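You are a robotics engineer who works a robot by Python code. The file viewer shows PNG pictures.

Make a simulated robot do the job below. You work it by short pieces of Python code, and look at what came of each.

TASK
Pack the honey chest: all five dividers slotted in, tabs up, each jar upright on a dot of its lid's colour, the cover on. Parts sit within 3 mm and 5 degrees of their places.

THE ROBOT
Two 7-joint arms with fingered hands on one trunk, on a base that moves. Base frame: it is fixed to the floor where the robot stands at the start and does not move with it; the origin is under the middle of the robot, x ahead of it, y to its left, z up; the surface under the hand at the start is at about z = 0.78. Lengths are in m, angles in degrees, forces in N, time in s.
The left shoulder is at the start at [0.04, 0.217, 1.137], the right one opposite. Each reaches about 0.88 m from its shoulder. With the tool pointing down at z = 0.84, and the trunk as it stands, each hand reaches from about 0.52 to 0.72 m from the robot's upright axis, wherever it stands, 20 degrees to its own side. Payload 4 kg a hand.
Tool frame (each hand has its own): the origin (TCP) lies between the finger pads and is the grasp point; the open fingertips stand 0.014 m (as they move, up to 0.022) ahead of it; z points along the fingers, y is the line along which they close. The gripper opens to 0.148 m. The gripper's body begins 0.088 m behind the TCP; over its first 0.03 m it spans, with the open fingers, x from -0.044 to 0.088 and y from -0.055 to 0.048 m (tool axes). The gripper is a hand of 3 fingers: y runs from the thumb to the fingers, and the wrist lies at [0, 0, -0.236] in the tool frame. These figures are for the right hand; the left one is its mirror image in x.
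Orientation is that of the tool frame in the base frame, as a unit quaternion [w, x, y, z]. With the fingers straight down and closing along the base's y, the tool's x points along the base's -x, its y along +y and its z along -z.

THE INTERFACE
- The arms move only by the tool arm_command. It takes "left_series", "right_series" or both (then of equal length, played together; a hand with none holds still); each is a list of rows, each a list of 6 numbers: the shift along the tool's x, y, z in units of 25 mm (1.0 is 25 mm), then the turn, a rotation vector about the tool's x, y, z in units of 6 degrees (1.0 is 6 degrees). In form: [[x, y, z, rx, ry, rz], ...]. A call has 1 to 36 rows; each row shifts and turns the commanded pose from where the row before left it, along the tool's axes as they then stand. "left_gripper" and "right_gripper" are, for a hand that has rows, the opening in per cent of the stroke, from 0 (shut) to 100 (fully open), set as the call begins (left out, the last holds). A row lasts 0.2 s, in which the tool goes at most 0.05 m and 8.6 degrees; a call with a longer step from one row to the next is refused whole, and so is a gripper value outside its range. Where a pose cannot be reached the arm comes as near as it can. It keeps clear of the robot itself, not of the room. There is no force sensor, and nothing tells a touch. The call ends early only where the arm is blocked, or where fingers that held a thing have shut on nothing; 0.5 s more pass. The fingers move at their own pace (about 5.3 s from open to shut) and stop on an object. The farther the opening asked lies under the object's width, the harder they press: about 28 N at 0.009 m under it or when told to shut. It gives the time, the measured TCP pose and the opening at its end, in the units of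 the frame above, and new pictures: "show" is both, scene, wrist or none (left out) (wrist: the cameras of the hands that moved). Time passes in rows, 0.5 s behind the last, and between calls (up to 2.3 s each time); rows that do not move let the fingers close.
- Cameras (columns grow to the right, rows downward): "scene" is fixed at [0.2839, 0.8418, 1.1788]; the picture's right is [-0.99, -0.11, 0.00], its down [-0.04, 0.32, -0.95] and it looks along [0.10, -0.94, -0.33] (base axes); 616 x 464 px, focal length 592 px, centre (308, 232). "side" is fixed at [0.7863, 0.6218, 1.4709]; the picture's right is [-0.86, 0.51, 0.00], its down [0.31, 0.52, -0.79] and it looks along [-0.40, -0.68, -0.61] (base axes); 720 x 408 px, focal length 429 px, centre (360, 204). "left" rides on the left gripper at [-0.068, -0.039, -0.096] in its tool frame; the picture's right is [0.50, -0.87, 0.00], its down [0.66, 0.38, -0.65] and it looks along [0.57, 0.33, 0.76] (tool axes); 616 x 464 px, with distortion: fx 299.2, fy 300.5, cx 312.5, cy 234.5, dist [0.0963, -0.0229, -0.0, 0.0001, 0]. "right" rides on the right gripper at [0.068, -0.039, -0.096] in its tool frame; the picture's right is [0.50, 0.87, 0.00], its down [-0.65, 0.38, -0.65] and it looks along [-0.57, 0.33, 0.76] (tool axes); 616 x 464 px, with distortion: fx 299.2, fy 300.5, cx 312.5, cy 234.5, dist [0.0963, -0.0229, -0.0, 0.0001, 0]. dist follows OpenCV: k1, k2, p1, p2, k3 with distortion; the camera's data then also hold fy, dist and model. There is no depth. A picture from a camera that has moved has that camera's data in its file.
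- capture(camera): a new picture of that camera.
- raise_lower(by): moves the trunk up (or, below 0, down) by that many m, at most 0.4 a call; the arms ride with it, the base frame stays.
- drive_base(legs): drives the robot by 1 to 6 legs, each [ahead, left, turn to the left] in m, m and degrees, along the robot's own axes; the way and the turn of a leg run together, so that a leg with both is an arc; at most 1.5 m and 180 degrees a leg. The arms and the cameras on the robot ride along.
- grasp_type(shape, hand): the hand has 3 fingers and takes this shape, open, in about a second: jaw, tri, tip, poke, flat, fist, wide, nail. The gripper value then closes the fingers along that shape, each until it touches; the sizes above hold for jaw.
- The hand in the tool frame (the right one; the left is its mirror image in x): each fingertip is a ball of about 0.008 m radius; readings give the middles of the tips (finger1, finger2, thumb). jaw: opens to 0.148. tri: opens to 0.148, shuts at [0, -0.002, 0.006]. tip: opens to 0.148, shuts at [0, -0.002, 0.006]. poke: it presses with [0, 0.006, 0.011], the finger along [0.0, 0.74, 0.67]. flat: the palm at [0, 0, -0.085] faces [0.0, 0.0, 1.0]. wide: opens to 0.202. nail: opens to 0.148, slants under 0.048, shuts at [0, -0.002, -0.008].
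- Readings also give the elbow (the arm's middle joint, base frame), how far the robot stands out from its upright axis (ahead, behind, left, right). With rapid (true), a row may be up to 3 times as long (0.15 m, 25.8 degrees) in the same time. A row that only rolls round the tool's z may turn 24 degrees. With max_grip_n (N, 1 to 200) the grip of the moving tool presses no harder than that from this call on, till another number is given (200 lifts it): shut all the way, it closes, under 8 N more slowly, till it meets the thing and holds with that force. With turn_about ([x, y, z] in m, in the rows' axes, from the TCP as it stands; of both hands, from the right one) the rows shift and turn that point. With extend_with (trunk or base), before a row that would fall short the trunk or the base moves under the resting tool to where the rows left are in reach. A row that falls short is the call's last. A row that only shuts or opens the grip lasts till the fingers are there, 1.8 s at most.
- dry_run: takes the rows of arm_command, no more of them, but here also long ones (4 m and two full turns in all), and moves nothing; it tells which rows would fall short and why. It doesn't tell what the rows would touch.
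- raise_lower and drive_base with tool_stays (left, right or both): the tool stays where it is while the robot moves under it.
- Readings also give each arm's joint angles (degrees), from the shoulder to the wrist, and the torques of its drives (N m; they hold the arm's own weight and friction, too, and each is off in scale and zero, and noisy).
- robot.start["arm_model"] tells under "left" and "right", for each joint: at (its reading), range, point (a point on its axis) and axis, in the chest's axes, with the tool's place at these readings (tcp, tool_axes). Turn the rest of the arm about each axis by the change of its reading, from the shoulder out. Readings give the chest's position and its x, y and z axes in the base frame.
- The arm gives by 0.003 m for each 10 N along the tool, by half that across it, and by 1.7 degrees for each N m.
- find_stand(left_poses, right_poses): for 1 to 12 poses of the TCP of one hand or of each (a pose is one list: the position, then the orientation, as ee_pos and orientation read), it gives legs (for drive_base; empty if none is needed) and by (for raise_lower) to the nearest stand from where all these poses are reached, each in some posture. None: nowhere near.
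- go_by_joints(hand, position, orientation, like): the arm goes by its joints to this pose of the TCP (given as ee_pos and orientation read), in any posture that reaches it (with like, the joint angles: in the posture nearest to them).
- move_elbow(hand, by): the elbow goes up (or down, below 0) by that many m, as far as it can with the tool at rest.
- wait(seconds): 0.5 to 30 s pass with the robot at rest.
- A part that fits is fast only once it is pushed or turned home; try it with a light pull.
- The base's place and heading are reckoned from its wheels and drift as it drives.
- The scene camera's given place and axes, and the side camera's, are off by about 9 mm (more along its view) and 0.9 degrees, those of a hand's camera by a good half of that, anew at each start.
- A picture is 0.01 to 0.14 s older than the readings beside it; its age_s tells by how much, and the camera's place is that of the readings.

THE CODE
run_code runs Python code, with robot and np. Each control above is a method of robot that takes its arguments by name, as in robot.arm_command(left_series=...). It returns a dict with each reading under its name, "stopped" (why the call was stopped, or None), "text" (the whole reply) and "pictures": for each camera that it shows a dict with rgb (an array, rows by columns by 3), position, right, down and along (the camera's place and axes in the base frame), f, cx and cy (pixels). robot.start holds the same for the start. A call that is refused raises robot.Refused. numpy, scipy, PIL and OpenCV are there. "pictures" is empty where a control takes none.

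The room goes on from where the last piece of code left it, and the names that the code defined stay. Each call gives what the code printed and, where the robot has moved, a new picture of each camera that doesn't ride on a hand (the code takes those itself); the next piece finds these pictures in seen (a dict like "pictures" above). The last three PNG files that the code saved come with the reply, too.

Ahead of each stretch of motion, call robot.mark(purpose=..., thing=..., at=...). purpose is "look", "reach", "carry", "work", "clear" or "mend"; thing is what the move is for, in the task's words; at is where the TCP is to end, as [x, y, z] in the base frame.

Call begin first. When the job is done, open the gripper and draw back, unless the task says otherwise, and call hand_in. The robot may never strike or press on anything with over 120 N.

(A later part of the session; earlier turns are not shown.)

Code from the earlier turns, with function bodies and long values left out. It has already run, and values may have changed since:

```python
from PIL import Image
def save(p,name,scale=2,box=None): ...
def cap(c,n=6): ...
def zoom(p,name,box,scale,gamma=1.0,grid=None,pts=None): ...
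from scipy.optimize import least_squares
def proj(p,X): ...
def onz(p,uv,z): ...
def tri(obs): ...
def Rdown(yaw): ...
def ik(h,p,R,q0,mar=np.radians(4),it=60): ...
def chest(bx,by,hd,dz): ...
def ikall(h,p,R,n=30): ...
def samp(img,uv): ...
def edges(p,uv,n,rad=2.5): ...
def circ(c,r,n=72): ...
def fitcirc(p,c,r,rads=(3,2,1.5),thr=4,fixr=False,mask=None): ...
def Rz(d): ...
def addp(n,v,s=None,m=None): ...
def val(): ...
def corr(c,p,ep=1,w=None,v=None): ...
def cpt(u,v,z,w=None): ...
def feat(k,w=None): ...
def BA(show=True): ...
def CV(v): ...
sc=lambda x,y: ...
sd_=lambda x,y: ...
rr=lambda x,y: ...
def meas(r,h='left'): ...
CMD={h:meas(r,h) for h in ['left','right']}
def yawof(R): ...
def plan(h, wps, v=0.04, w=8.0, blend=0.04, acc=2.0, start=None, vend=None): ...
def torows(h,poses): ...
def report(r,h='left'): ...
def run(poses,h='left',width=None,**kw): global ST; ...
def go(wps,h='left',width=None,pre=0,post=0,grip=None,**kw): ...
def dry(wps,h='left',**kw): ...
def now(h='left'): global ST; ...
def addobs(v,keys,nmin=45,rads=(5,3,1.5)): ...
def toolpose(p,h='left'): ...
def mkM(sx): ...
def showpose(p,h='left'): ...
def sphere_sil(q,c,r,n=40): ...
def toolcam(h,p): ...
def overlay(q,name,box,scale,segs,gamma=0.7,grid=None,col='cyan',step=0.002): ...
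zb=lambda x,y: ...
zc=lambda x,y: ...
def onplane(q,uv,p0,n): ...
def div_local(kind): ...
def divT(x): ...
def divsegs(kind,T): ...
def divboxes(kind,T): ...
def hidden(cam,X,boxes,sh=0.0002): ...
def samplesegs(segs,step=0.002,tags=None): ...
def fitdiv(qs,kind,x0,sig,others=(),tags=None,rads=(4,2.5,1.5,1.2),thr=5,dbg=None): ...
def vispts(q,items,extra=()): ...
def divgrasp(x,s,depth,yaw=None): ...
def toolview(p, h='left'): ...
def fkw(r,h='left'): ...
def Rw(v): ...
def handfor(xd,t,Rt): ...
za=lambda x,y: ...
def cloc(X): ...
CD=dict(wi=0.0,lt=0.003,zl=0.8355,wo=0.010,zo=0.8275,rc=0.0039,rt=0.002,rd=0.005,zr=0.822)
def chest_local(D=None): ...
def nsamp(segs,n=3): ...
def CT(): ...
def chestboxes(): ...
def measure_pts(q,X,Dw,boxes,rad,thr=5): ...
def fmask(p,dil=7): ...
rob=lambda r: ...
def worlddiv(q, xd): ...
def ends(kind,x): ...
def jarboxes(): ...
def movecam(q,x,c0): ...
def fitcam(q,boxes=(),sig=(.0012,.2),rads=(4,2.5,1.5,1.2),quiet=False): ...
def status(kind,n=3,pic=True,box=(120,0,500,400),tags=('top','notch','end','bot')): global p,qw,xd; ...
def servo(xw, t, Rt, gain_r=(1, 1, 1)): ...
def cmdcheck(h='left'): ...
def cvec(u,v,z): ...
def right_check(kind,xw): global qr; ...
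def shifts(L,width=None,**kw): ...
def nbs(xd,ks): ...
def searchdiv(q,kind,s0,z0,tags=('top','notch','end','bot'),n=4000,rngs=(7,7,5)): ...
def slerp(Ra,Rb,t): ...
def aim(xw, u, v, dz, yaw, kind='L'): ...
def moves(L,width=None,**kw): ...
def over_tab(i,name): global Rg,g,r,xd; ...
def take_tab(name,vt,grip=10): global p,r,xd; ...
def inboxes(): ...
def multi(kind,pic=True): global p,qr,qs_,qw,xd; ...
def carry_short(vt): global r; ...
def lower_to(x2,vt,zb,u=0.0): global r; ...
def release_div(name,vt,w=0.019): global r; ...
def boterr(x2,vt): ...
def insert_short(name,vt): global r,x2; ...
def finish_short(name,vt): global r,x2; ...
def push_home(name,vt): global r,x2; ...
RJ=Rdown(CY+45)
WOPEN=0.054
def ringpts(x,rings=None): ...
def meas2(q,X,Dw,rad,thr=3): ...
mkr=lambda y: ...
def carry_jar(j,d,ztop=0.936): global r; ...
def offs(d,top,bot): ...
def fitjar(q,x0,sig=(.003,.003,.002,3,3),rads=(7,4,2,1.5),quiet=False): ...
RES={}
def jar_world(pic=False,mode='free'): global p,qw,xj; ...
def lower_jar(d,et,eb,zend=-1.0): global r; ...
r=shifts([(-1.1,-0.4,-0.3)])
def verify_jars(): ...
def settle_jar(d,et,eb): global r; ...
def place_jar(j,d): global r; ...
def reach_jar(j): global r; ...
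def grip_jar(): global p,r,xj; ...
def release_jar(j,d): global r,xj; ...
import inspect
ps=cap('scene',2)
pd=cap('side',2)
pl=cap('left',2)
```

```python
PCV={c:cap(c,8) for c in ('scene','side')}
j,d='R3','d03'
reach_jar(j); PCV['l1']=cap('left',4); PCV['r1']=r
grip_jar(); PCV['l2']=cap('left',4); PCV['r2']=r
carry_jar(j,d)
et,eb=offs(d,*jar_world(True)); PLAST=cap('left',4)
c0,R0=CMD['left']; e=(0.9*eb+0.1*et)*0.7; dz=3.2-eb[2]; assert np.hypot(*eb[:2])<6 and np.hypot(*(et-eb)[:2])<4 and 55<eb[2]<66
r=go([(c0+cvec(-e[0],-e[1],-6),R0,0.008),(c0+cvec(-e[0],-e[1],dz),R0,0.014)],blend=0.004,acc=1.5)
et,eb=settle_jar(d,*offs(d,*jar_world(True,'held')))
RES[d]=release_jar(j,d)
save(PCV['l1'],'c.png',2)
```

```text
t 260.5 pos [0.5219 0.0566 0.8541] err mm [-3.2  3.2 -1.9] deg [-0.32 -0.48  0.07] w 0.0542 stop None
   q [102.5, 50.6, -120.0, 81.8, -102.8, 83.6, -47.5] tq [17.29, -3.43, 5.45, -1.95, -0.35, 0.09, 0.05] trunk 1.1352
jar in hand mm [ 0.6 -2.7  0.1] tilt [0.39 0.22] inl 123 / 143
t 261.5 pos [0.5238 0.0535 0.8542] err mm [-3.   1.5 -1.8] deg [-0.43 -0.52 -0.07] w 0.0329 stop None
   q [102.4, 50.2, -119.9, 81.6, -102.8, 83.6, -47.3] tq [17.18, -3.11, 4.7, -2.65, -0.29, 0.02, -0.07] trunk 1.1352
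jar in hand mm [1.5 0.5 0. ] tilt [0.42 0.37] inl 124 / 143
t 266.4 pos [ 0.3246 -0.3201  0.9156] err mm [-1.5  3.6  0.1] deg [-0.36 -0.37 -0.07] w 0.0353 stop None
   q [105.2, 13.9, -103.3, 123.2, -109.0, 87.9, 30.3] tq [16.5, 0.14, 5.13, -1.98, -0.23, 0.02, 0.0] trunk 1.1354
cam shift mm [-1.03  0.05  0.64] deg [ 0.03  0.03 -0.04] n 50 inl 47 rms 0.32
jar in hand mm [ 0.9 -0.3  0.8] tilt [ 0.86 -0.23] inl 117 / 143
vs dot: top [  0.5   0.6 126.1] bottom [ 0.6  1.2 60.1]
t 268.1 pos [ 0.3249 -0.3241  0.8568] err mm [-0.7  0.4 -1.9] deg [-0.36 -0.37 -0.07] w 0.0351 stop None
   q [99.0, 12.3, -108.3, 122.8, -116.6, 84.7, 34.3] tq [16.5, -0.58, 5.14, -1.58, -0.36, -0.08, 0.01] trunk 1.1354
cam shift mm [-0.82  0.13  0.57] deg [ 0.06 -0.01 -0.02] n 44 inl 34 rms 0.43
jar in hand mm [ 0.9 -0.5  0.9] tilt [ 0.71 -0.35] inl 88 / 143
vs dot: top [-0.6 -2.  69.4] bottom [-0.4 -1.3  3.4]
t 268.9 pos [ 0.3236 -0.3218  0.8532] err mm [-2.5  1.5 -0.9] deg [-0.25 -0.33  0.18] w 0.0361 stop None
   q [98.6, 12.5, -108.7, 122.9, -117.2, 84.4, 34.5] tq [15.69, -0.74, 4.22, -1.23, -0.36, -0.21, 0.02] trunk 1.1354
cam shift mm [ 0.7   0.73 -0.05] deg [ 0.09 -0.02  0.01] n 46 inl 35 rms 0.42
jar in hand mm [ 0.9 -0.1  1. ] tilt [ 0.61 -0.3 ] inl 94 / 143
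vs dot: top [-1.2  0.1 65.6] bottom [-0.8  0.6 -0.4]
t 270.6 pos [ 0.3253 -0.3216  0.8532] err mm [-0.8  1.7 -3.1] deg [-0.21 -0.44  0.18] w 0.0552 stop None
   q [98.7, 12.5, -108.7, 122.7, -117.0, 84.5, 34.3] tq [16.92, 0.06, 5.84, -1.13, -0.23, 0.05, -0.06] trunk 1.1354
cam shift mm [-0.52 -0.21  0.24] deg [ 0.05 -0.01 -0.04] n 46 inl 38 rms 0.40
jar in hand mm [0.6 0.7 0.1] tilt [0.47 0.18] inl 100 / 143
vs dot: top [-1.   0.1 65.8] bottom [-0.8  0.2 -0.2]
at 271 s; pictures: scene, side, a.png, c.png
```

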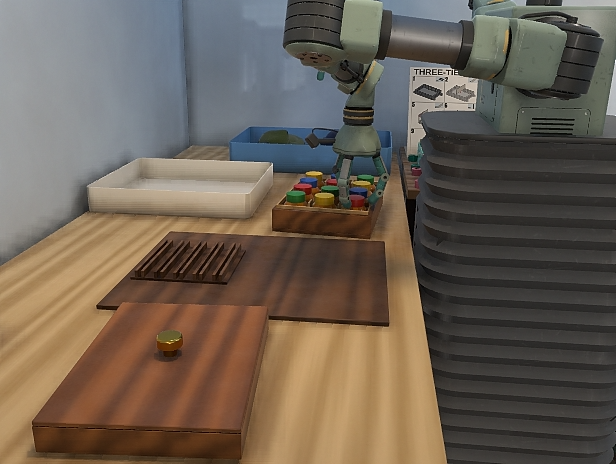

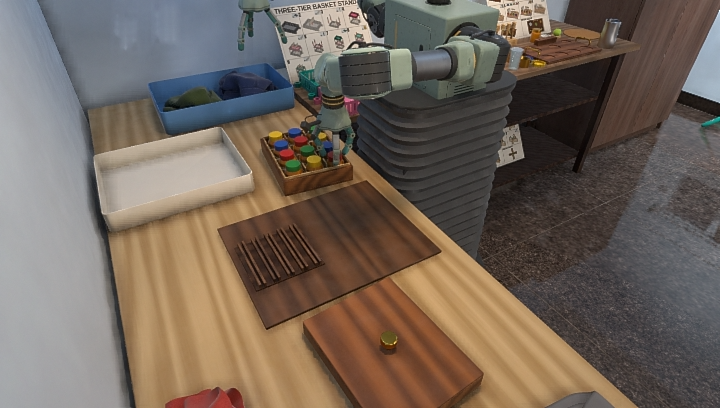

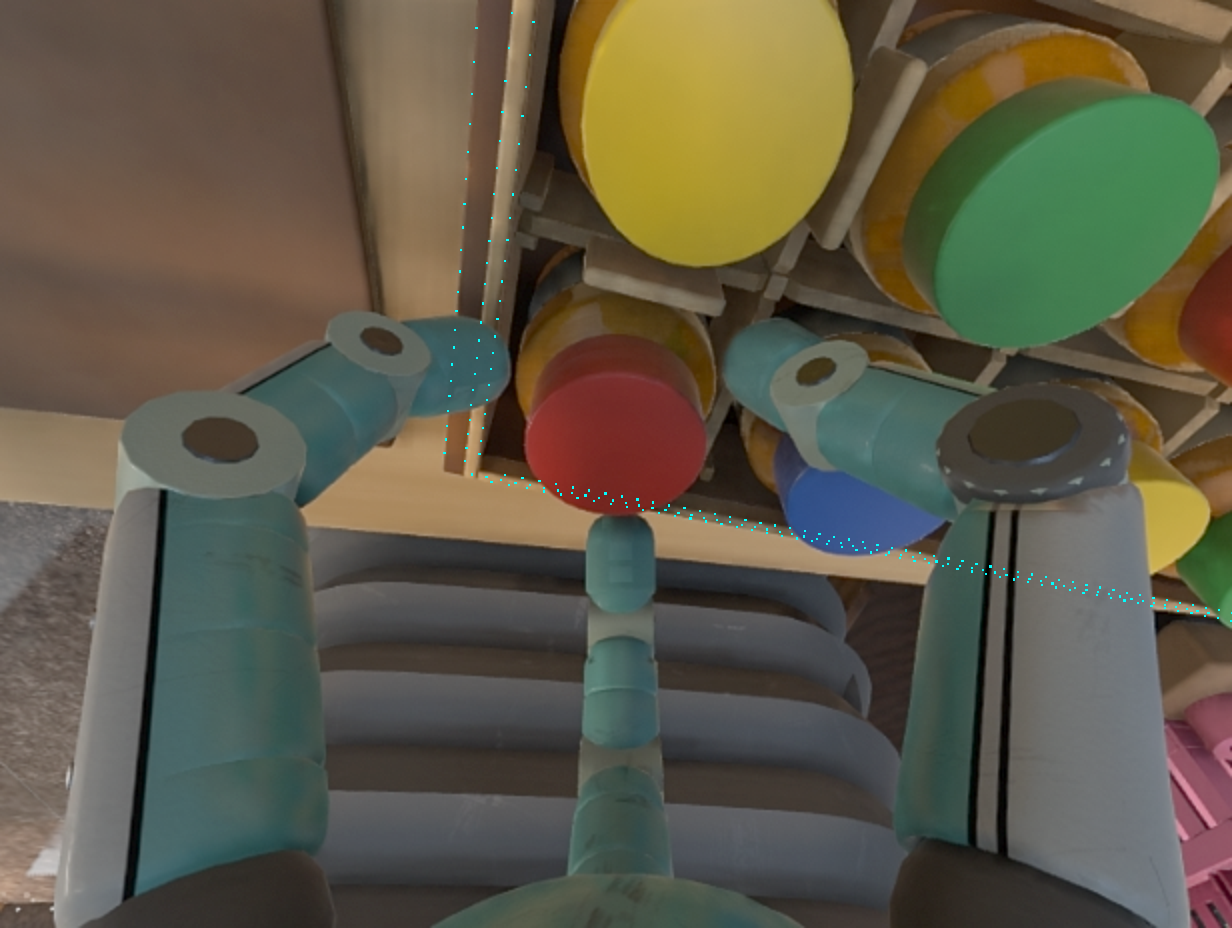

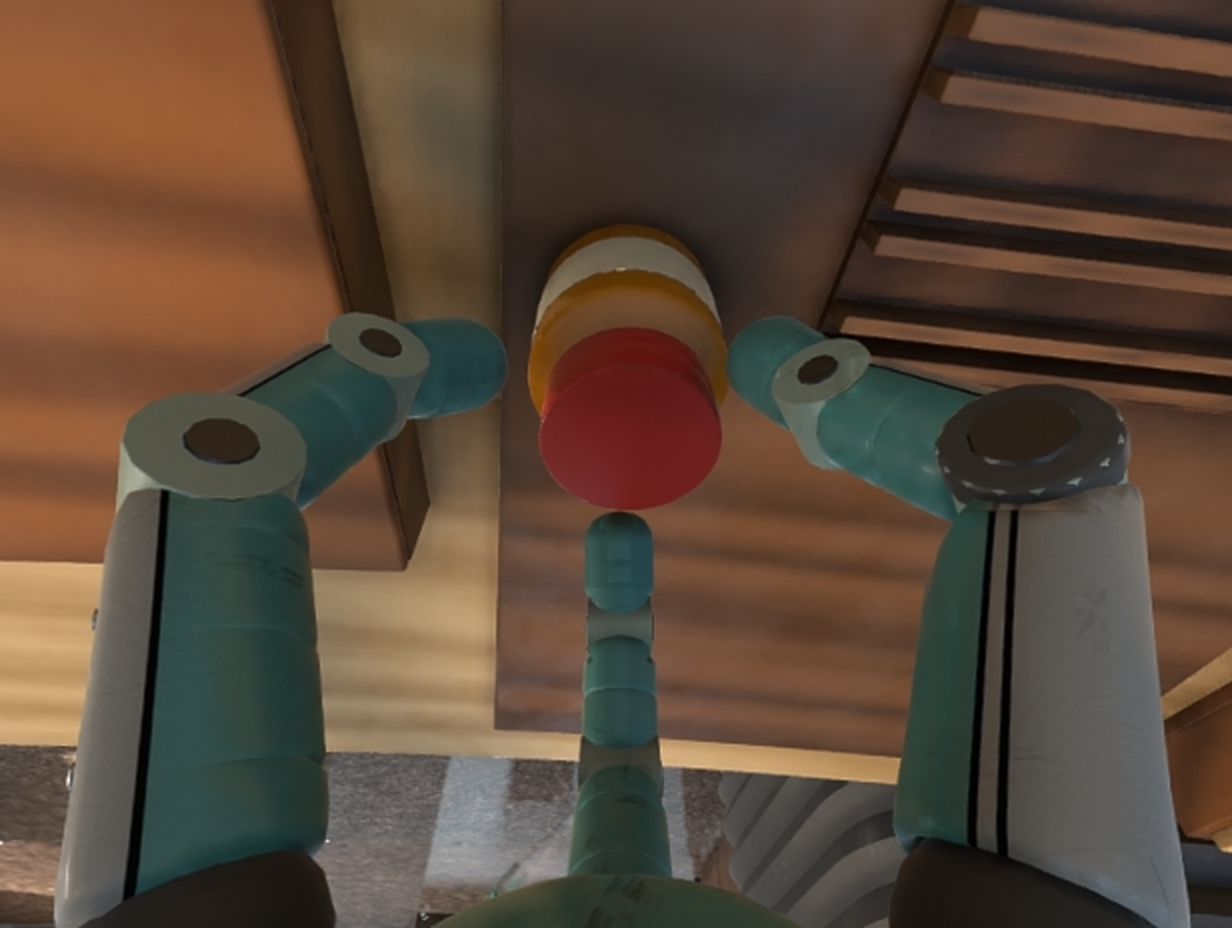

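```python
PCV['scene']=cap('scene',8); PCV['side']=cap('side',8)
zoom(PCV['scene'],'a.png',(20,290,290,464),5,0.7,grid=20)
zoom(PCV['side'],'b.png',(290,268,500,408),6,0.7,grid=20)
a=Image.fromarray(PCV['scene']['rgb']).crop((145,320,195,370)).resize((700,700),Image.BICUBIC)
b=Image.fromarray(PCV['side']['rgb']).crop((370,324,406,360)).resize((700,700),Image.BICUBIC)
im=Image.new('RGB',(1400,700)); im.paste(a,(0,0)); im.paste(b,(700,0)); im=Image.fromarray((255*(np.array(im)/255.)**0.6).astype(np.uint8)); im.save('c.png')
```

```text
at 271 s; pictures: a.png, b.png, c.png
```

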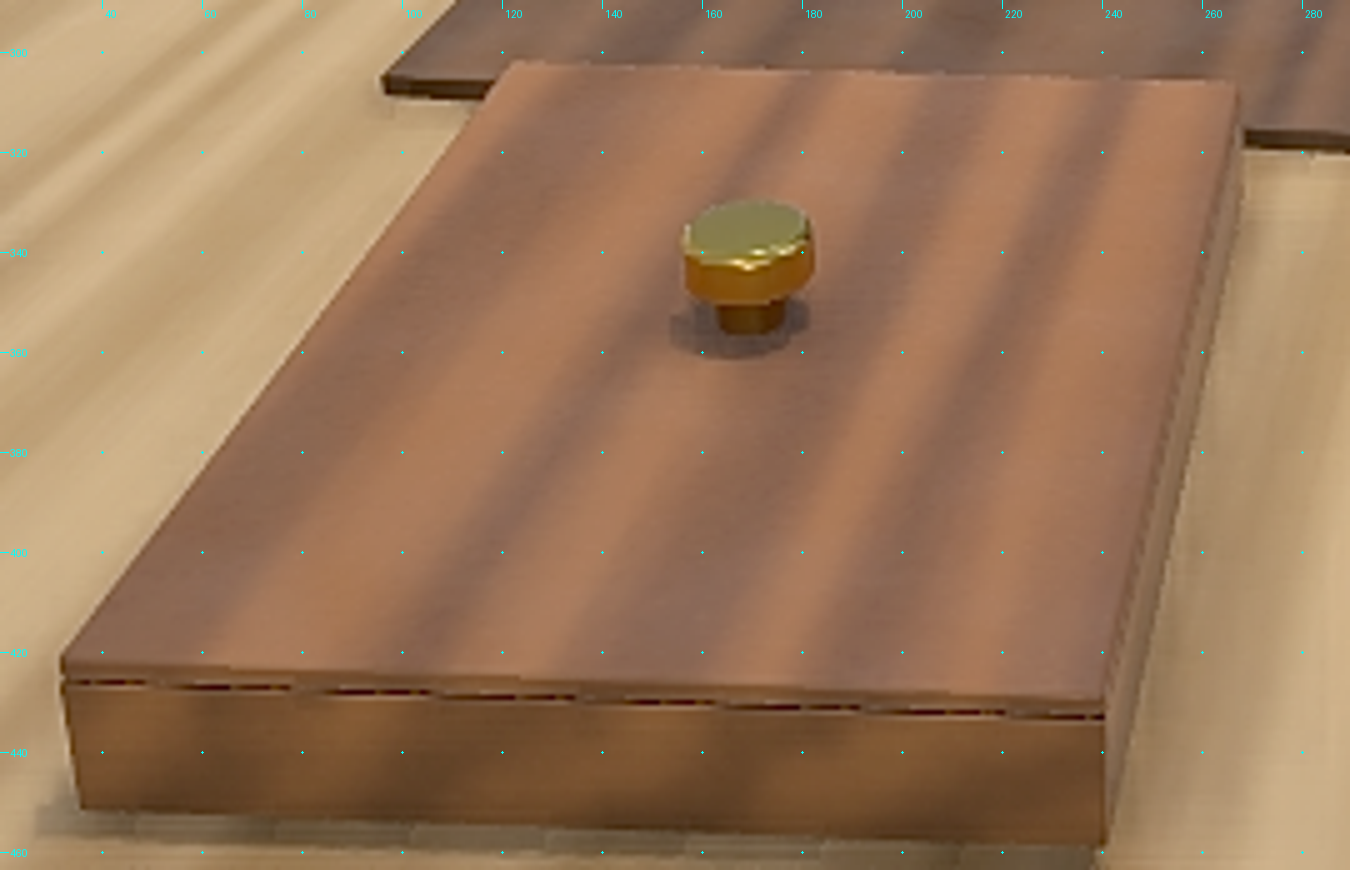

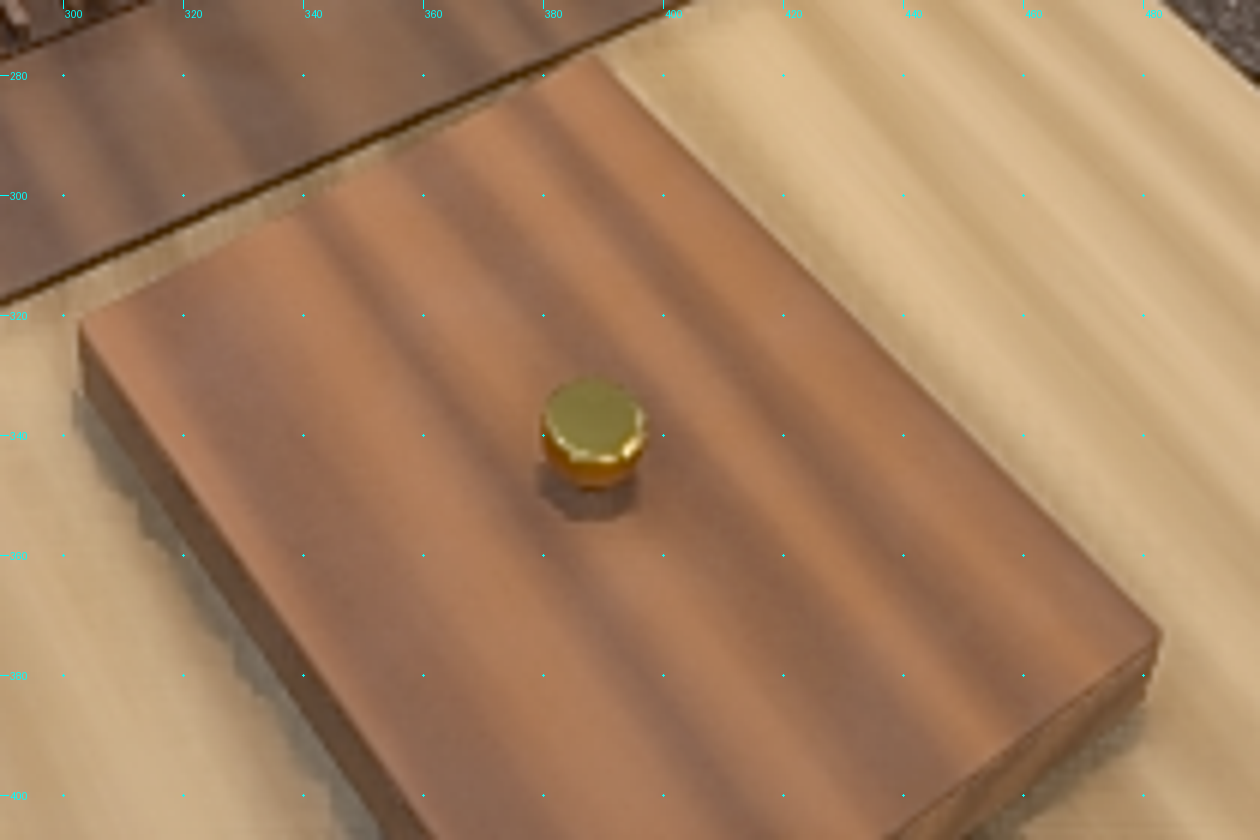

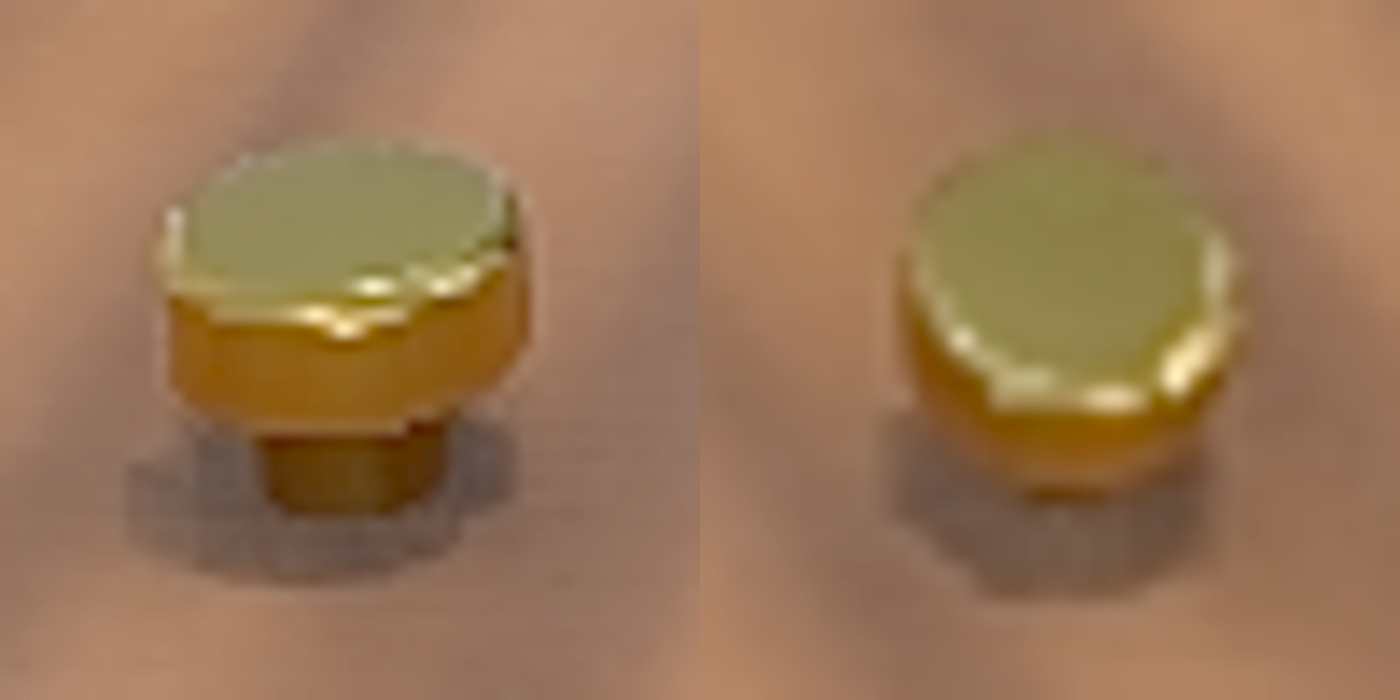

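```python
qs=corr('scene',PCV['scene']); qd=corr('side',PCV['side']); ql=corr('left',PCV['l1']); ql2=corr('left',PCV['l2'])
A=lambda x,y:np.array([20+x/5-.5,290+y/5-.5]); B=lambda x,y:np.array([290+x/6-.5,268+y/6-.5])
obs={'+x-y':[(qs,A(513,62)),(qd,B(80,325))],'-x-y':[(qs,A(1238,83)),(qd,B(595,53))],'-x+y':[(qs,A(1104,700)),(qd,B(1160,632))],
 'knob':[(qs,np.array([145+342/14-.5,320+222/14-.5])),(qd,np.array([370+368/19.44-.5,324+262/19.44-.5]))]}
C={}
for k,o in obs.items():
    C[k],e=tri(o); print(k,C[k],e)
print('left corner',tri(obs['-x-y']+[(ql,np.array([404/2-.5,570/2-.5]))]))
z=np.mean([C[k][2] for k in C if k!='knob'])
print('+x+y',onz(qs,A(62,660),z))
print(np.linalg.norm(C['+x-y']-C['-x-y']),np.linalg.norm(C['-x+y']-C['-x-y']))
d=C['+x-y']-C['-x-y']; print(np.degrees(np.arctan2(d[1],d[0]))); d=C['-x+y']-C['-x-y']; print(np.degrees(np.arctan2(d[1],d[0]))-90)
print((C['+x-y']+C['-x+y'])/2)
print(CD)
```

```text
+x-y [0.6274 0.1355 0.8171] [[-0.3, 0.3], [0.1, -0.3]]
-x-y [0.4271 0.1198 0.8171] [[0.1, -0.1], [-0.0, 0.1]]
-x+y [0.4079 0.3796 0.8141] [[-0.1, 0.1], [0.0, -0.1]]
knob [0.518  0.2567 0.8401] [[0.0, -0.0], [-0.0, 0.0]]
left corner (array([0.4274, 0.1196, 0.8162]), [[-0.1, 0.3], [-0.3, 0.4], [0.3, 1.9]])
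+x+y [[0.6085 0.3954 0.8161]]
0.2009089097522926 0.26049208723535383
4.463512360023201
4.209493206242328
[0.5177 0.2576 0.8156]
{'wi': np.float64(7.122539364505294e-05), 'lt': np.float64(0.0034014938356455534), 'zl': np.float64(0.8361896674830356), 'wo': np.float64(0.010014906007095233), 'zo': np.float64(0.8275827304604122), 'rc': np.float64(0.004079793464917877), 'rt': np.float64(0.0029592418412874065), 'rd': 0.005, 'zr': np.float64(0.822402138189165)}
at 271 s; pictures: none, as the robot has not moved
```

```python
CVD=dict(a=.1012,b=.1315,H=.034,rk=.0145,hk=.024,tk=.011,rs=.0072)
def cover_segs(D=None,bottom=True,n=12):
    D=D or CVD; a,b,H=D['a'],D['b'],D['H']; S=[]
    for z,t in [(0,'top')]+([(-H,'bot')] if bottom else []):
        c=[np.array([sx*a,sy*b,z]) for sx,sy in[(1,1),(-1,1),(-1,-1),(1,-1)]]
        for i in range(4):
            for k in range(n): S.append((c[i]+(c[i-1]-c[i])*(.03+.94/n*k),c[i]+(c[i-1]-c[i])*(.03+.94/n*(k+1)),t+str(i)))
    for sx,sy in[(1,1),(-1,1),(-1,-1),(1,-1)]:
        S.append((np.array([sx*a,sy*b,-.005]),np.array([sx*a,sy*b,-H+.005]),'vert'))
    return S
def covT(x): return (np.array(x[:3]),Rw([x[3],x[4],0])@Rz(x[5]))
def covboxes(x,D=None):
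    D=D or CVD; T=covT(x)
    return [(T,np.array([-D['a'],-D['b'],-D['H']]),np.array([D['a'],D['b'],0])),(T,np.array([-.016,-.016,0]),np.array([.016,.016,D['hk']+.001]))]
def covpts(x,D=None):
    P_,D_,G_=nsamp(cover_segs(D)); T=covT(x); return T[0]+P_@T[1].T,D_@T[1].T,G_
def covdraw(x,D=None,knob=True):
    D=D or CVD; T=covT(x); S=[(T[0]+T[1]@a,T[0]+T[1]@b) for a,b,t in cover_segs(D)]
    if knob:
        for rr,z in[(D['rk'],D['hk']),(D['rk'],D['hk']-D['tk']),(D['rs'],0)]:
            c=circ(np.array([0,0,z]),rr,24); S+=[(T[0]+T[1]@u,T[0]+T[1]@u+1e-6,'magenta') for u in c]
    return S
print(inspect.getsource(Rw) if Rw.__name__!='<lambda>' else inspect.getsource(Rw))
y=np.array([.5178,.2573,.8162,0,0,4.3,CVD['a'],CVD['b'],CVD['H']])
mk=lambda y:dict(CVD,a=y[6],b=y[7],H=y[8])
for cams in ([qs,qd],[qs,qd,ql]):
  for rad in(3,2,1.5):
    X,Dw,G_=covpts(y,mk(y)); M=[measure_pts(q,X,Dw,covboxes(y,mk(y)),rad,thr=3) for q in cams]
    f=lambda y:np.concatenate([((proj(q,covpts(y,mk(y))[0])-e)*n).sum(1)[ok] for q,(ok,e,n) in zip(cams,M)])
    s=least_squares(lambda y:rob(f(y)),y,x_scale=[1e-3]*3+[.3]*3+[1e-3]*3); y=s.x
  print(y,len(f(y)),np.sqrt(np.mean(f(y)**2)))
xc0=y[:6].copy(); CVD=mk(y)
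overlay(qs,'a.png',(20,290,290,464),5,covdraw(xc0),step=.004)
overlay(qs,'b.png',(145,320,195,370),18,covdraw(xc0),step=.004)
overlay(ql,'c.png',(0,0,308,300),3,covdraw(xc0),step=.004)
for yaw in (20,39,60,80):
    Rk=Rdown(yaw); c0,R0=CMD['left']; g=np.r_[xc0[:2],0.836]
    dry([(np.r_[c0[:2],0.903],RJ,0.02),(np.r_[g[:2],0.903],Rk,0.042),(g,Rk,0.013)],blend=[0.022,0.022])
print(r['text'])
```

```text
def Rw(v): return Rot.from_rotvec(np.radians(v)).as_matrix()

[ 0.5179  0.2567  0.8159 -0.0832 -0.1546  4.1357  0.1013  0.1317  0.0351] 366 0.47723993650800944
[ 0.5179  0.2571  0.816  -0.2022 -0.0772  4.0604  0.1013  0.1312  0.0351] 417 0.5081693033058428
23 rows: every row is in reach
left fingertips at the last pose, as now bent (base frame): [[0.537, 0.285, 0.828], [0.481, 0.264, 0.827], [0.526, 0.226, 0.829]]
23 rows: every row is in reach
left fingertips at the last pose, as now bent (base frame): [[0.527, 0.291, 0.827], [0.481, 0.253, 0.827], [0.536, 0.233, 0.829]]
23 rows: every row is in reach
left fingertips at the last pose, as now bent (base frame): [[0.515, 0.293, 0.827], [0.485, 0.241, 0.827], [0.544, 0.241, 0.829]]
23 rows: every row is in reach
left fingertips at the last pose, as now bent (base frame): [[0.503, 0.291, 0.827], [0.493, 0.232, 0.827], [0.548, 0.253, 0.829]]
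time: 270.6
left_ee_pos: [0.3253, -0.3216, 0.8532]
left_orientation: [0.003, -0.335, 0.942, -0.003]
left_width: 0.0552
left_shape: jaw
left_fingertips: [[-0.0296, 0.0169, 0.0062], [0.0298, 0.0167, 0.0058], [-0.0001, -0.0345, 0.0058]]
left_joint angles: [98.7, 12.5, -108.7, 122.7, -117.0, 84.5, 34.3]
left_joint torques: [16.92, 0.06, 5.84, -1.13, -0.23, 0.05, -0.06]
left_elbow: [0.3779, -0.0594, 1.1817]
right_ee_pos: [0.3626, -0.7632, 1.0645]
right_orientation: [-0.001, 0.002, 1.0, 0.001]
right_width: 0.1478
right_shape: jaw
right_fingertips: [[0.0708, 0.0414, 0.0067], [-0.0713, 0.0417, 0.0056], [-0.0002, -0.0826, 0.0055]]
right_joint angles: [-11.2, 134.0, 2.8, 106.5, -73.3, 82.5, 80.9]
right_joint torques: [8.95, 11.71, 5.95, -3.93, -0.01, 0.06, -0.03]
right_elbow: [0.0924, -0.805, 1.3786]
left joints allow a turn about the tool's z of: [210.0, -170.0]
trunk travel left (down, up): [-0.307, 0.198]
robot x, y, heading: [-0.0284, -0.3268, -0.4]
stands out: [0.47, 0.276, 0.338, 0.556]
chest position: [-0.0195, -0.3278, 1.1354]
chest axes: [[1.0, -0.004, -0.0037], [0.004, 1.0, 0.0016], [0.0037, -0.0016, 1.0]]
at 271 s; pictures: scene, side, a.png, b.png, c.png
```

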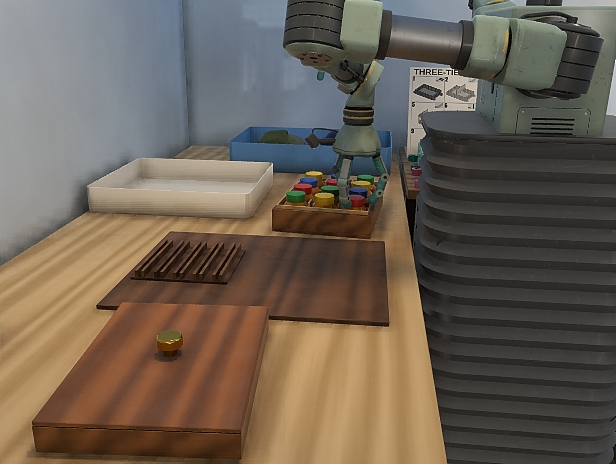

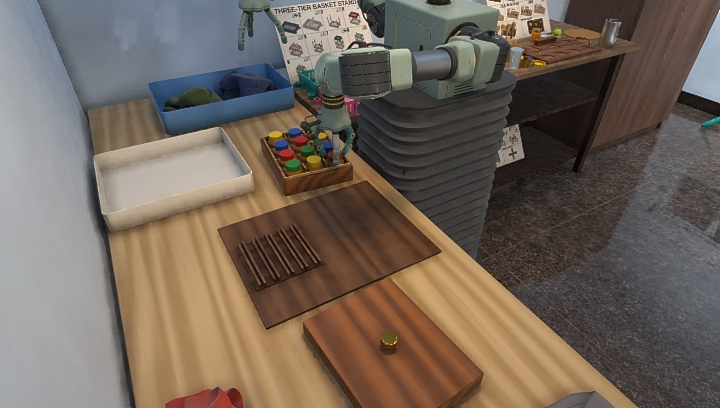

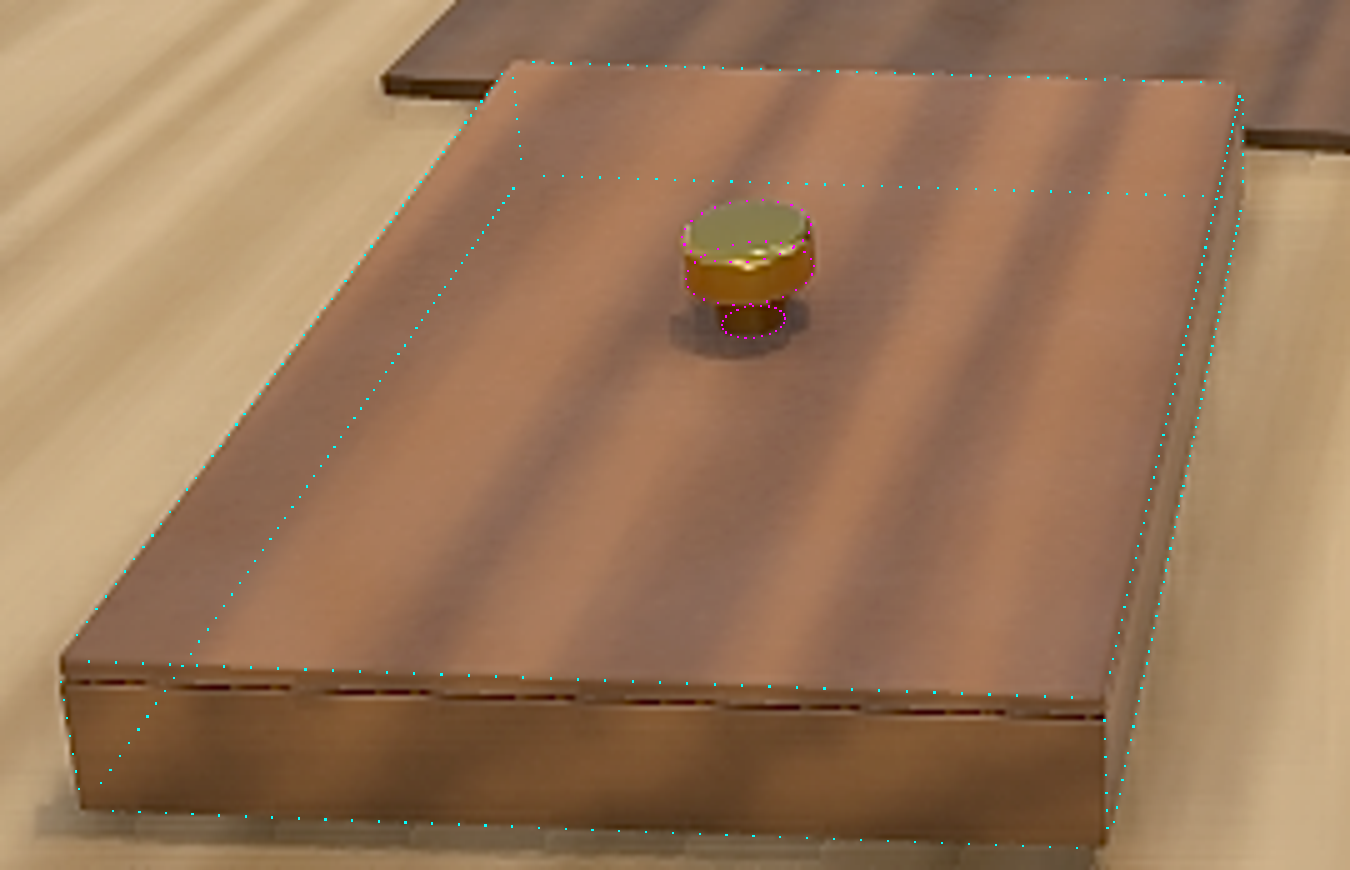

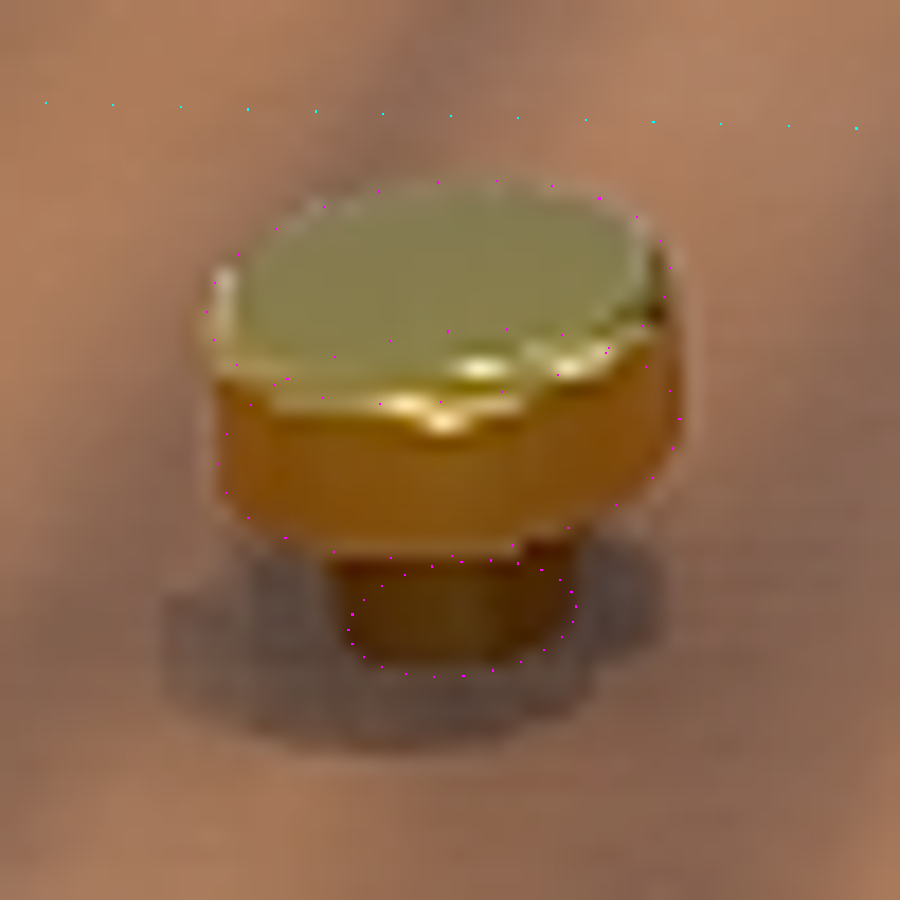

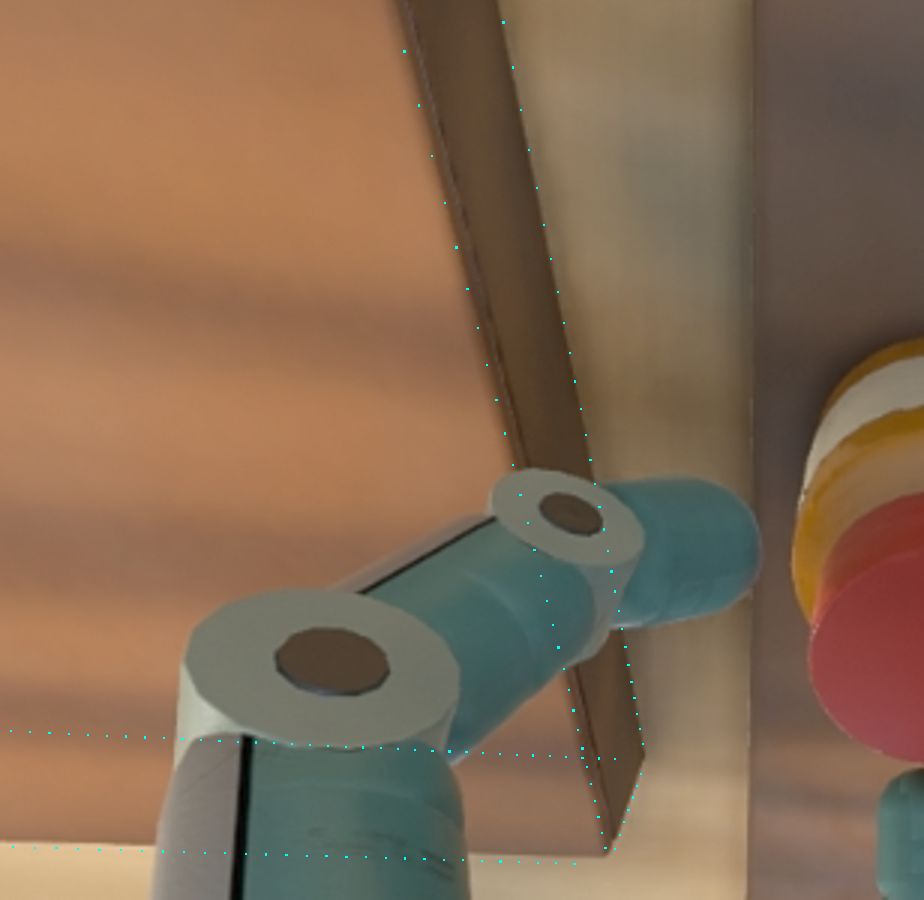

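```python
CVD.update(a=0.1014,b=0.1318,H=0.035)
xc0=np.array([0.5180,0.2568,0.8162,0,0,4.1])
c0,R0=CMD['left']; tgt=np.r_[xc0[:2],0.8397]; g=tgt-np.array([-0.0045,0.0012,-0.001])
robot.mark(purpose='reach',thing='cover',at=tgt.tolist())
wps=[(np.r_[c0[:2],0.903],RJ,0.02),(np.r_[g[:2],0.895],RJ,0.042),(g,RJ,0.013)]
t_=robot.dry_run(left_series=torows('left',plan('left',wps,blend=[0.022,0.026])))['text']; assert t_.startswith('every'),t_
r=go(wps,blend=[0.022,0.026],width=WOPEN)
RES['d20']=[np.array([-0.9,-0.6,65.4])]
verify_jars()
PFULL={c:cap(c,10) for c in ('scene','side','right')}
p=cap('left',4); qt=toolview(p)
overlay(corr('left',p),'a.png',(0,0,616,464),2,covdraw(xc0),step=.004)
save(PFULL['right'],'b.png',2)
zoom(PFULL['side'],'c.png',(250,115,370,205),10,0.7)
```

```text
t 276.3 pos [0.5189 0.2567 0.8395] err mm [-3.6  1.1 -1.2] deg [-0.36 -0.37  0.03] w 0.0552 stop None
   q [94.9, 53.3, -120.5, 43.0, -93.2, 88.0, -90.8] tq [17.14, -1.29, 3.2, -3.28, -0.27, -0.15, 0.08] trunk 1.135
d20 [-0.9 -0.6] [('scene', [-0.7, -1.1]), ('side', [-1.2, -0.5]), ('right', [-0.8, -1.2])]
d10 [0.2 1.2] [('scene', [0.1, 1.0]), ('side', [0.2, 2.6]), ('right', [0.1, 0.9])]
d00 [-0.6  0.9] [('scene', [-0.8, 0.6]), ('side', [-0.1, 2.4])]
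d21 [-0.9  0.9] [('scene', [-1.4, 0.8]), ('side', [-1.2, 1.1]), ('right', [-1.0, 0.6])]
d11 [-0.5 -0.9] [('scene', [-0.6, -1.7]), ('side', [-0.9, -1.3]), ('right', [-0.5, -1.3])]
d01 [0.8 0.4] [('scene', [0.6, 0.3]), ('side', [1.0, 0.6])]
d22 [-0.6 -0.8] [('scene', [-0.9, -1.0]), ('side', [-1.2, -1.2]), ('right', [-0.6, -1.1])]
d12 [-0.6  0.1] [('scene', [-0.8, -0.6]), ('side', [-0.9, -0.3])]
d02 [-0.1 -0.4] [('scene', [-0.1, -1.5]), ('side', [0.4, -0.2])]
d23 [0.1 0. ] [('scene', [-0.3, 0.3]), ('side', [-0.5, 0.1])]
d13 [0.5 0.9] [('scene', [0.4, 1.1]), ('side', [0.4, 1.1])]
d03 [-1.   0.1] [('scene', [-0.8, -0.4]), ('side', [-0.7, 0.2])]
at 276 s; pictures: scene, side, a.png, b.png, c.png
```

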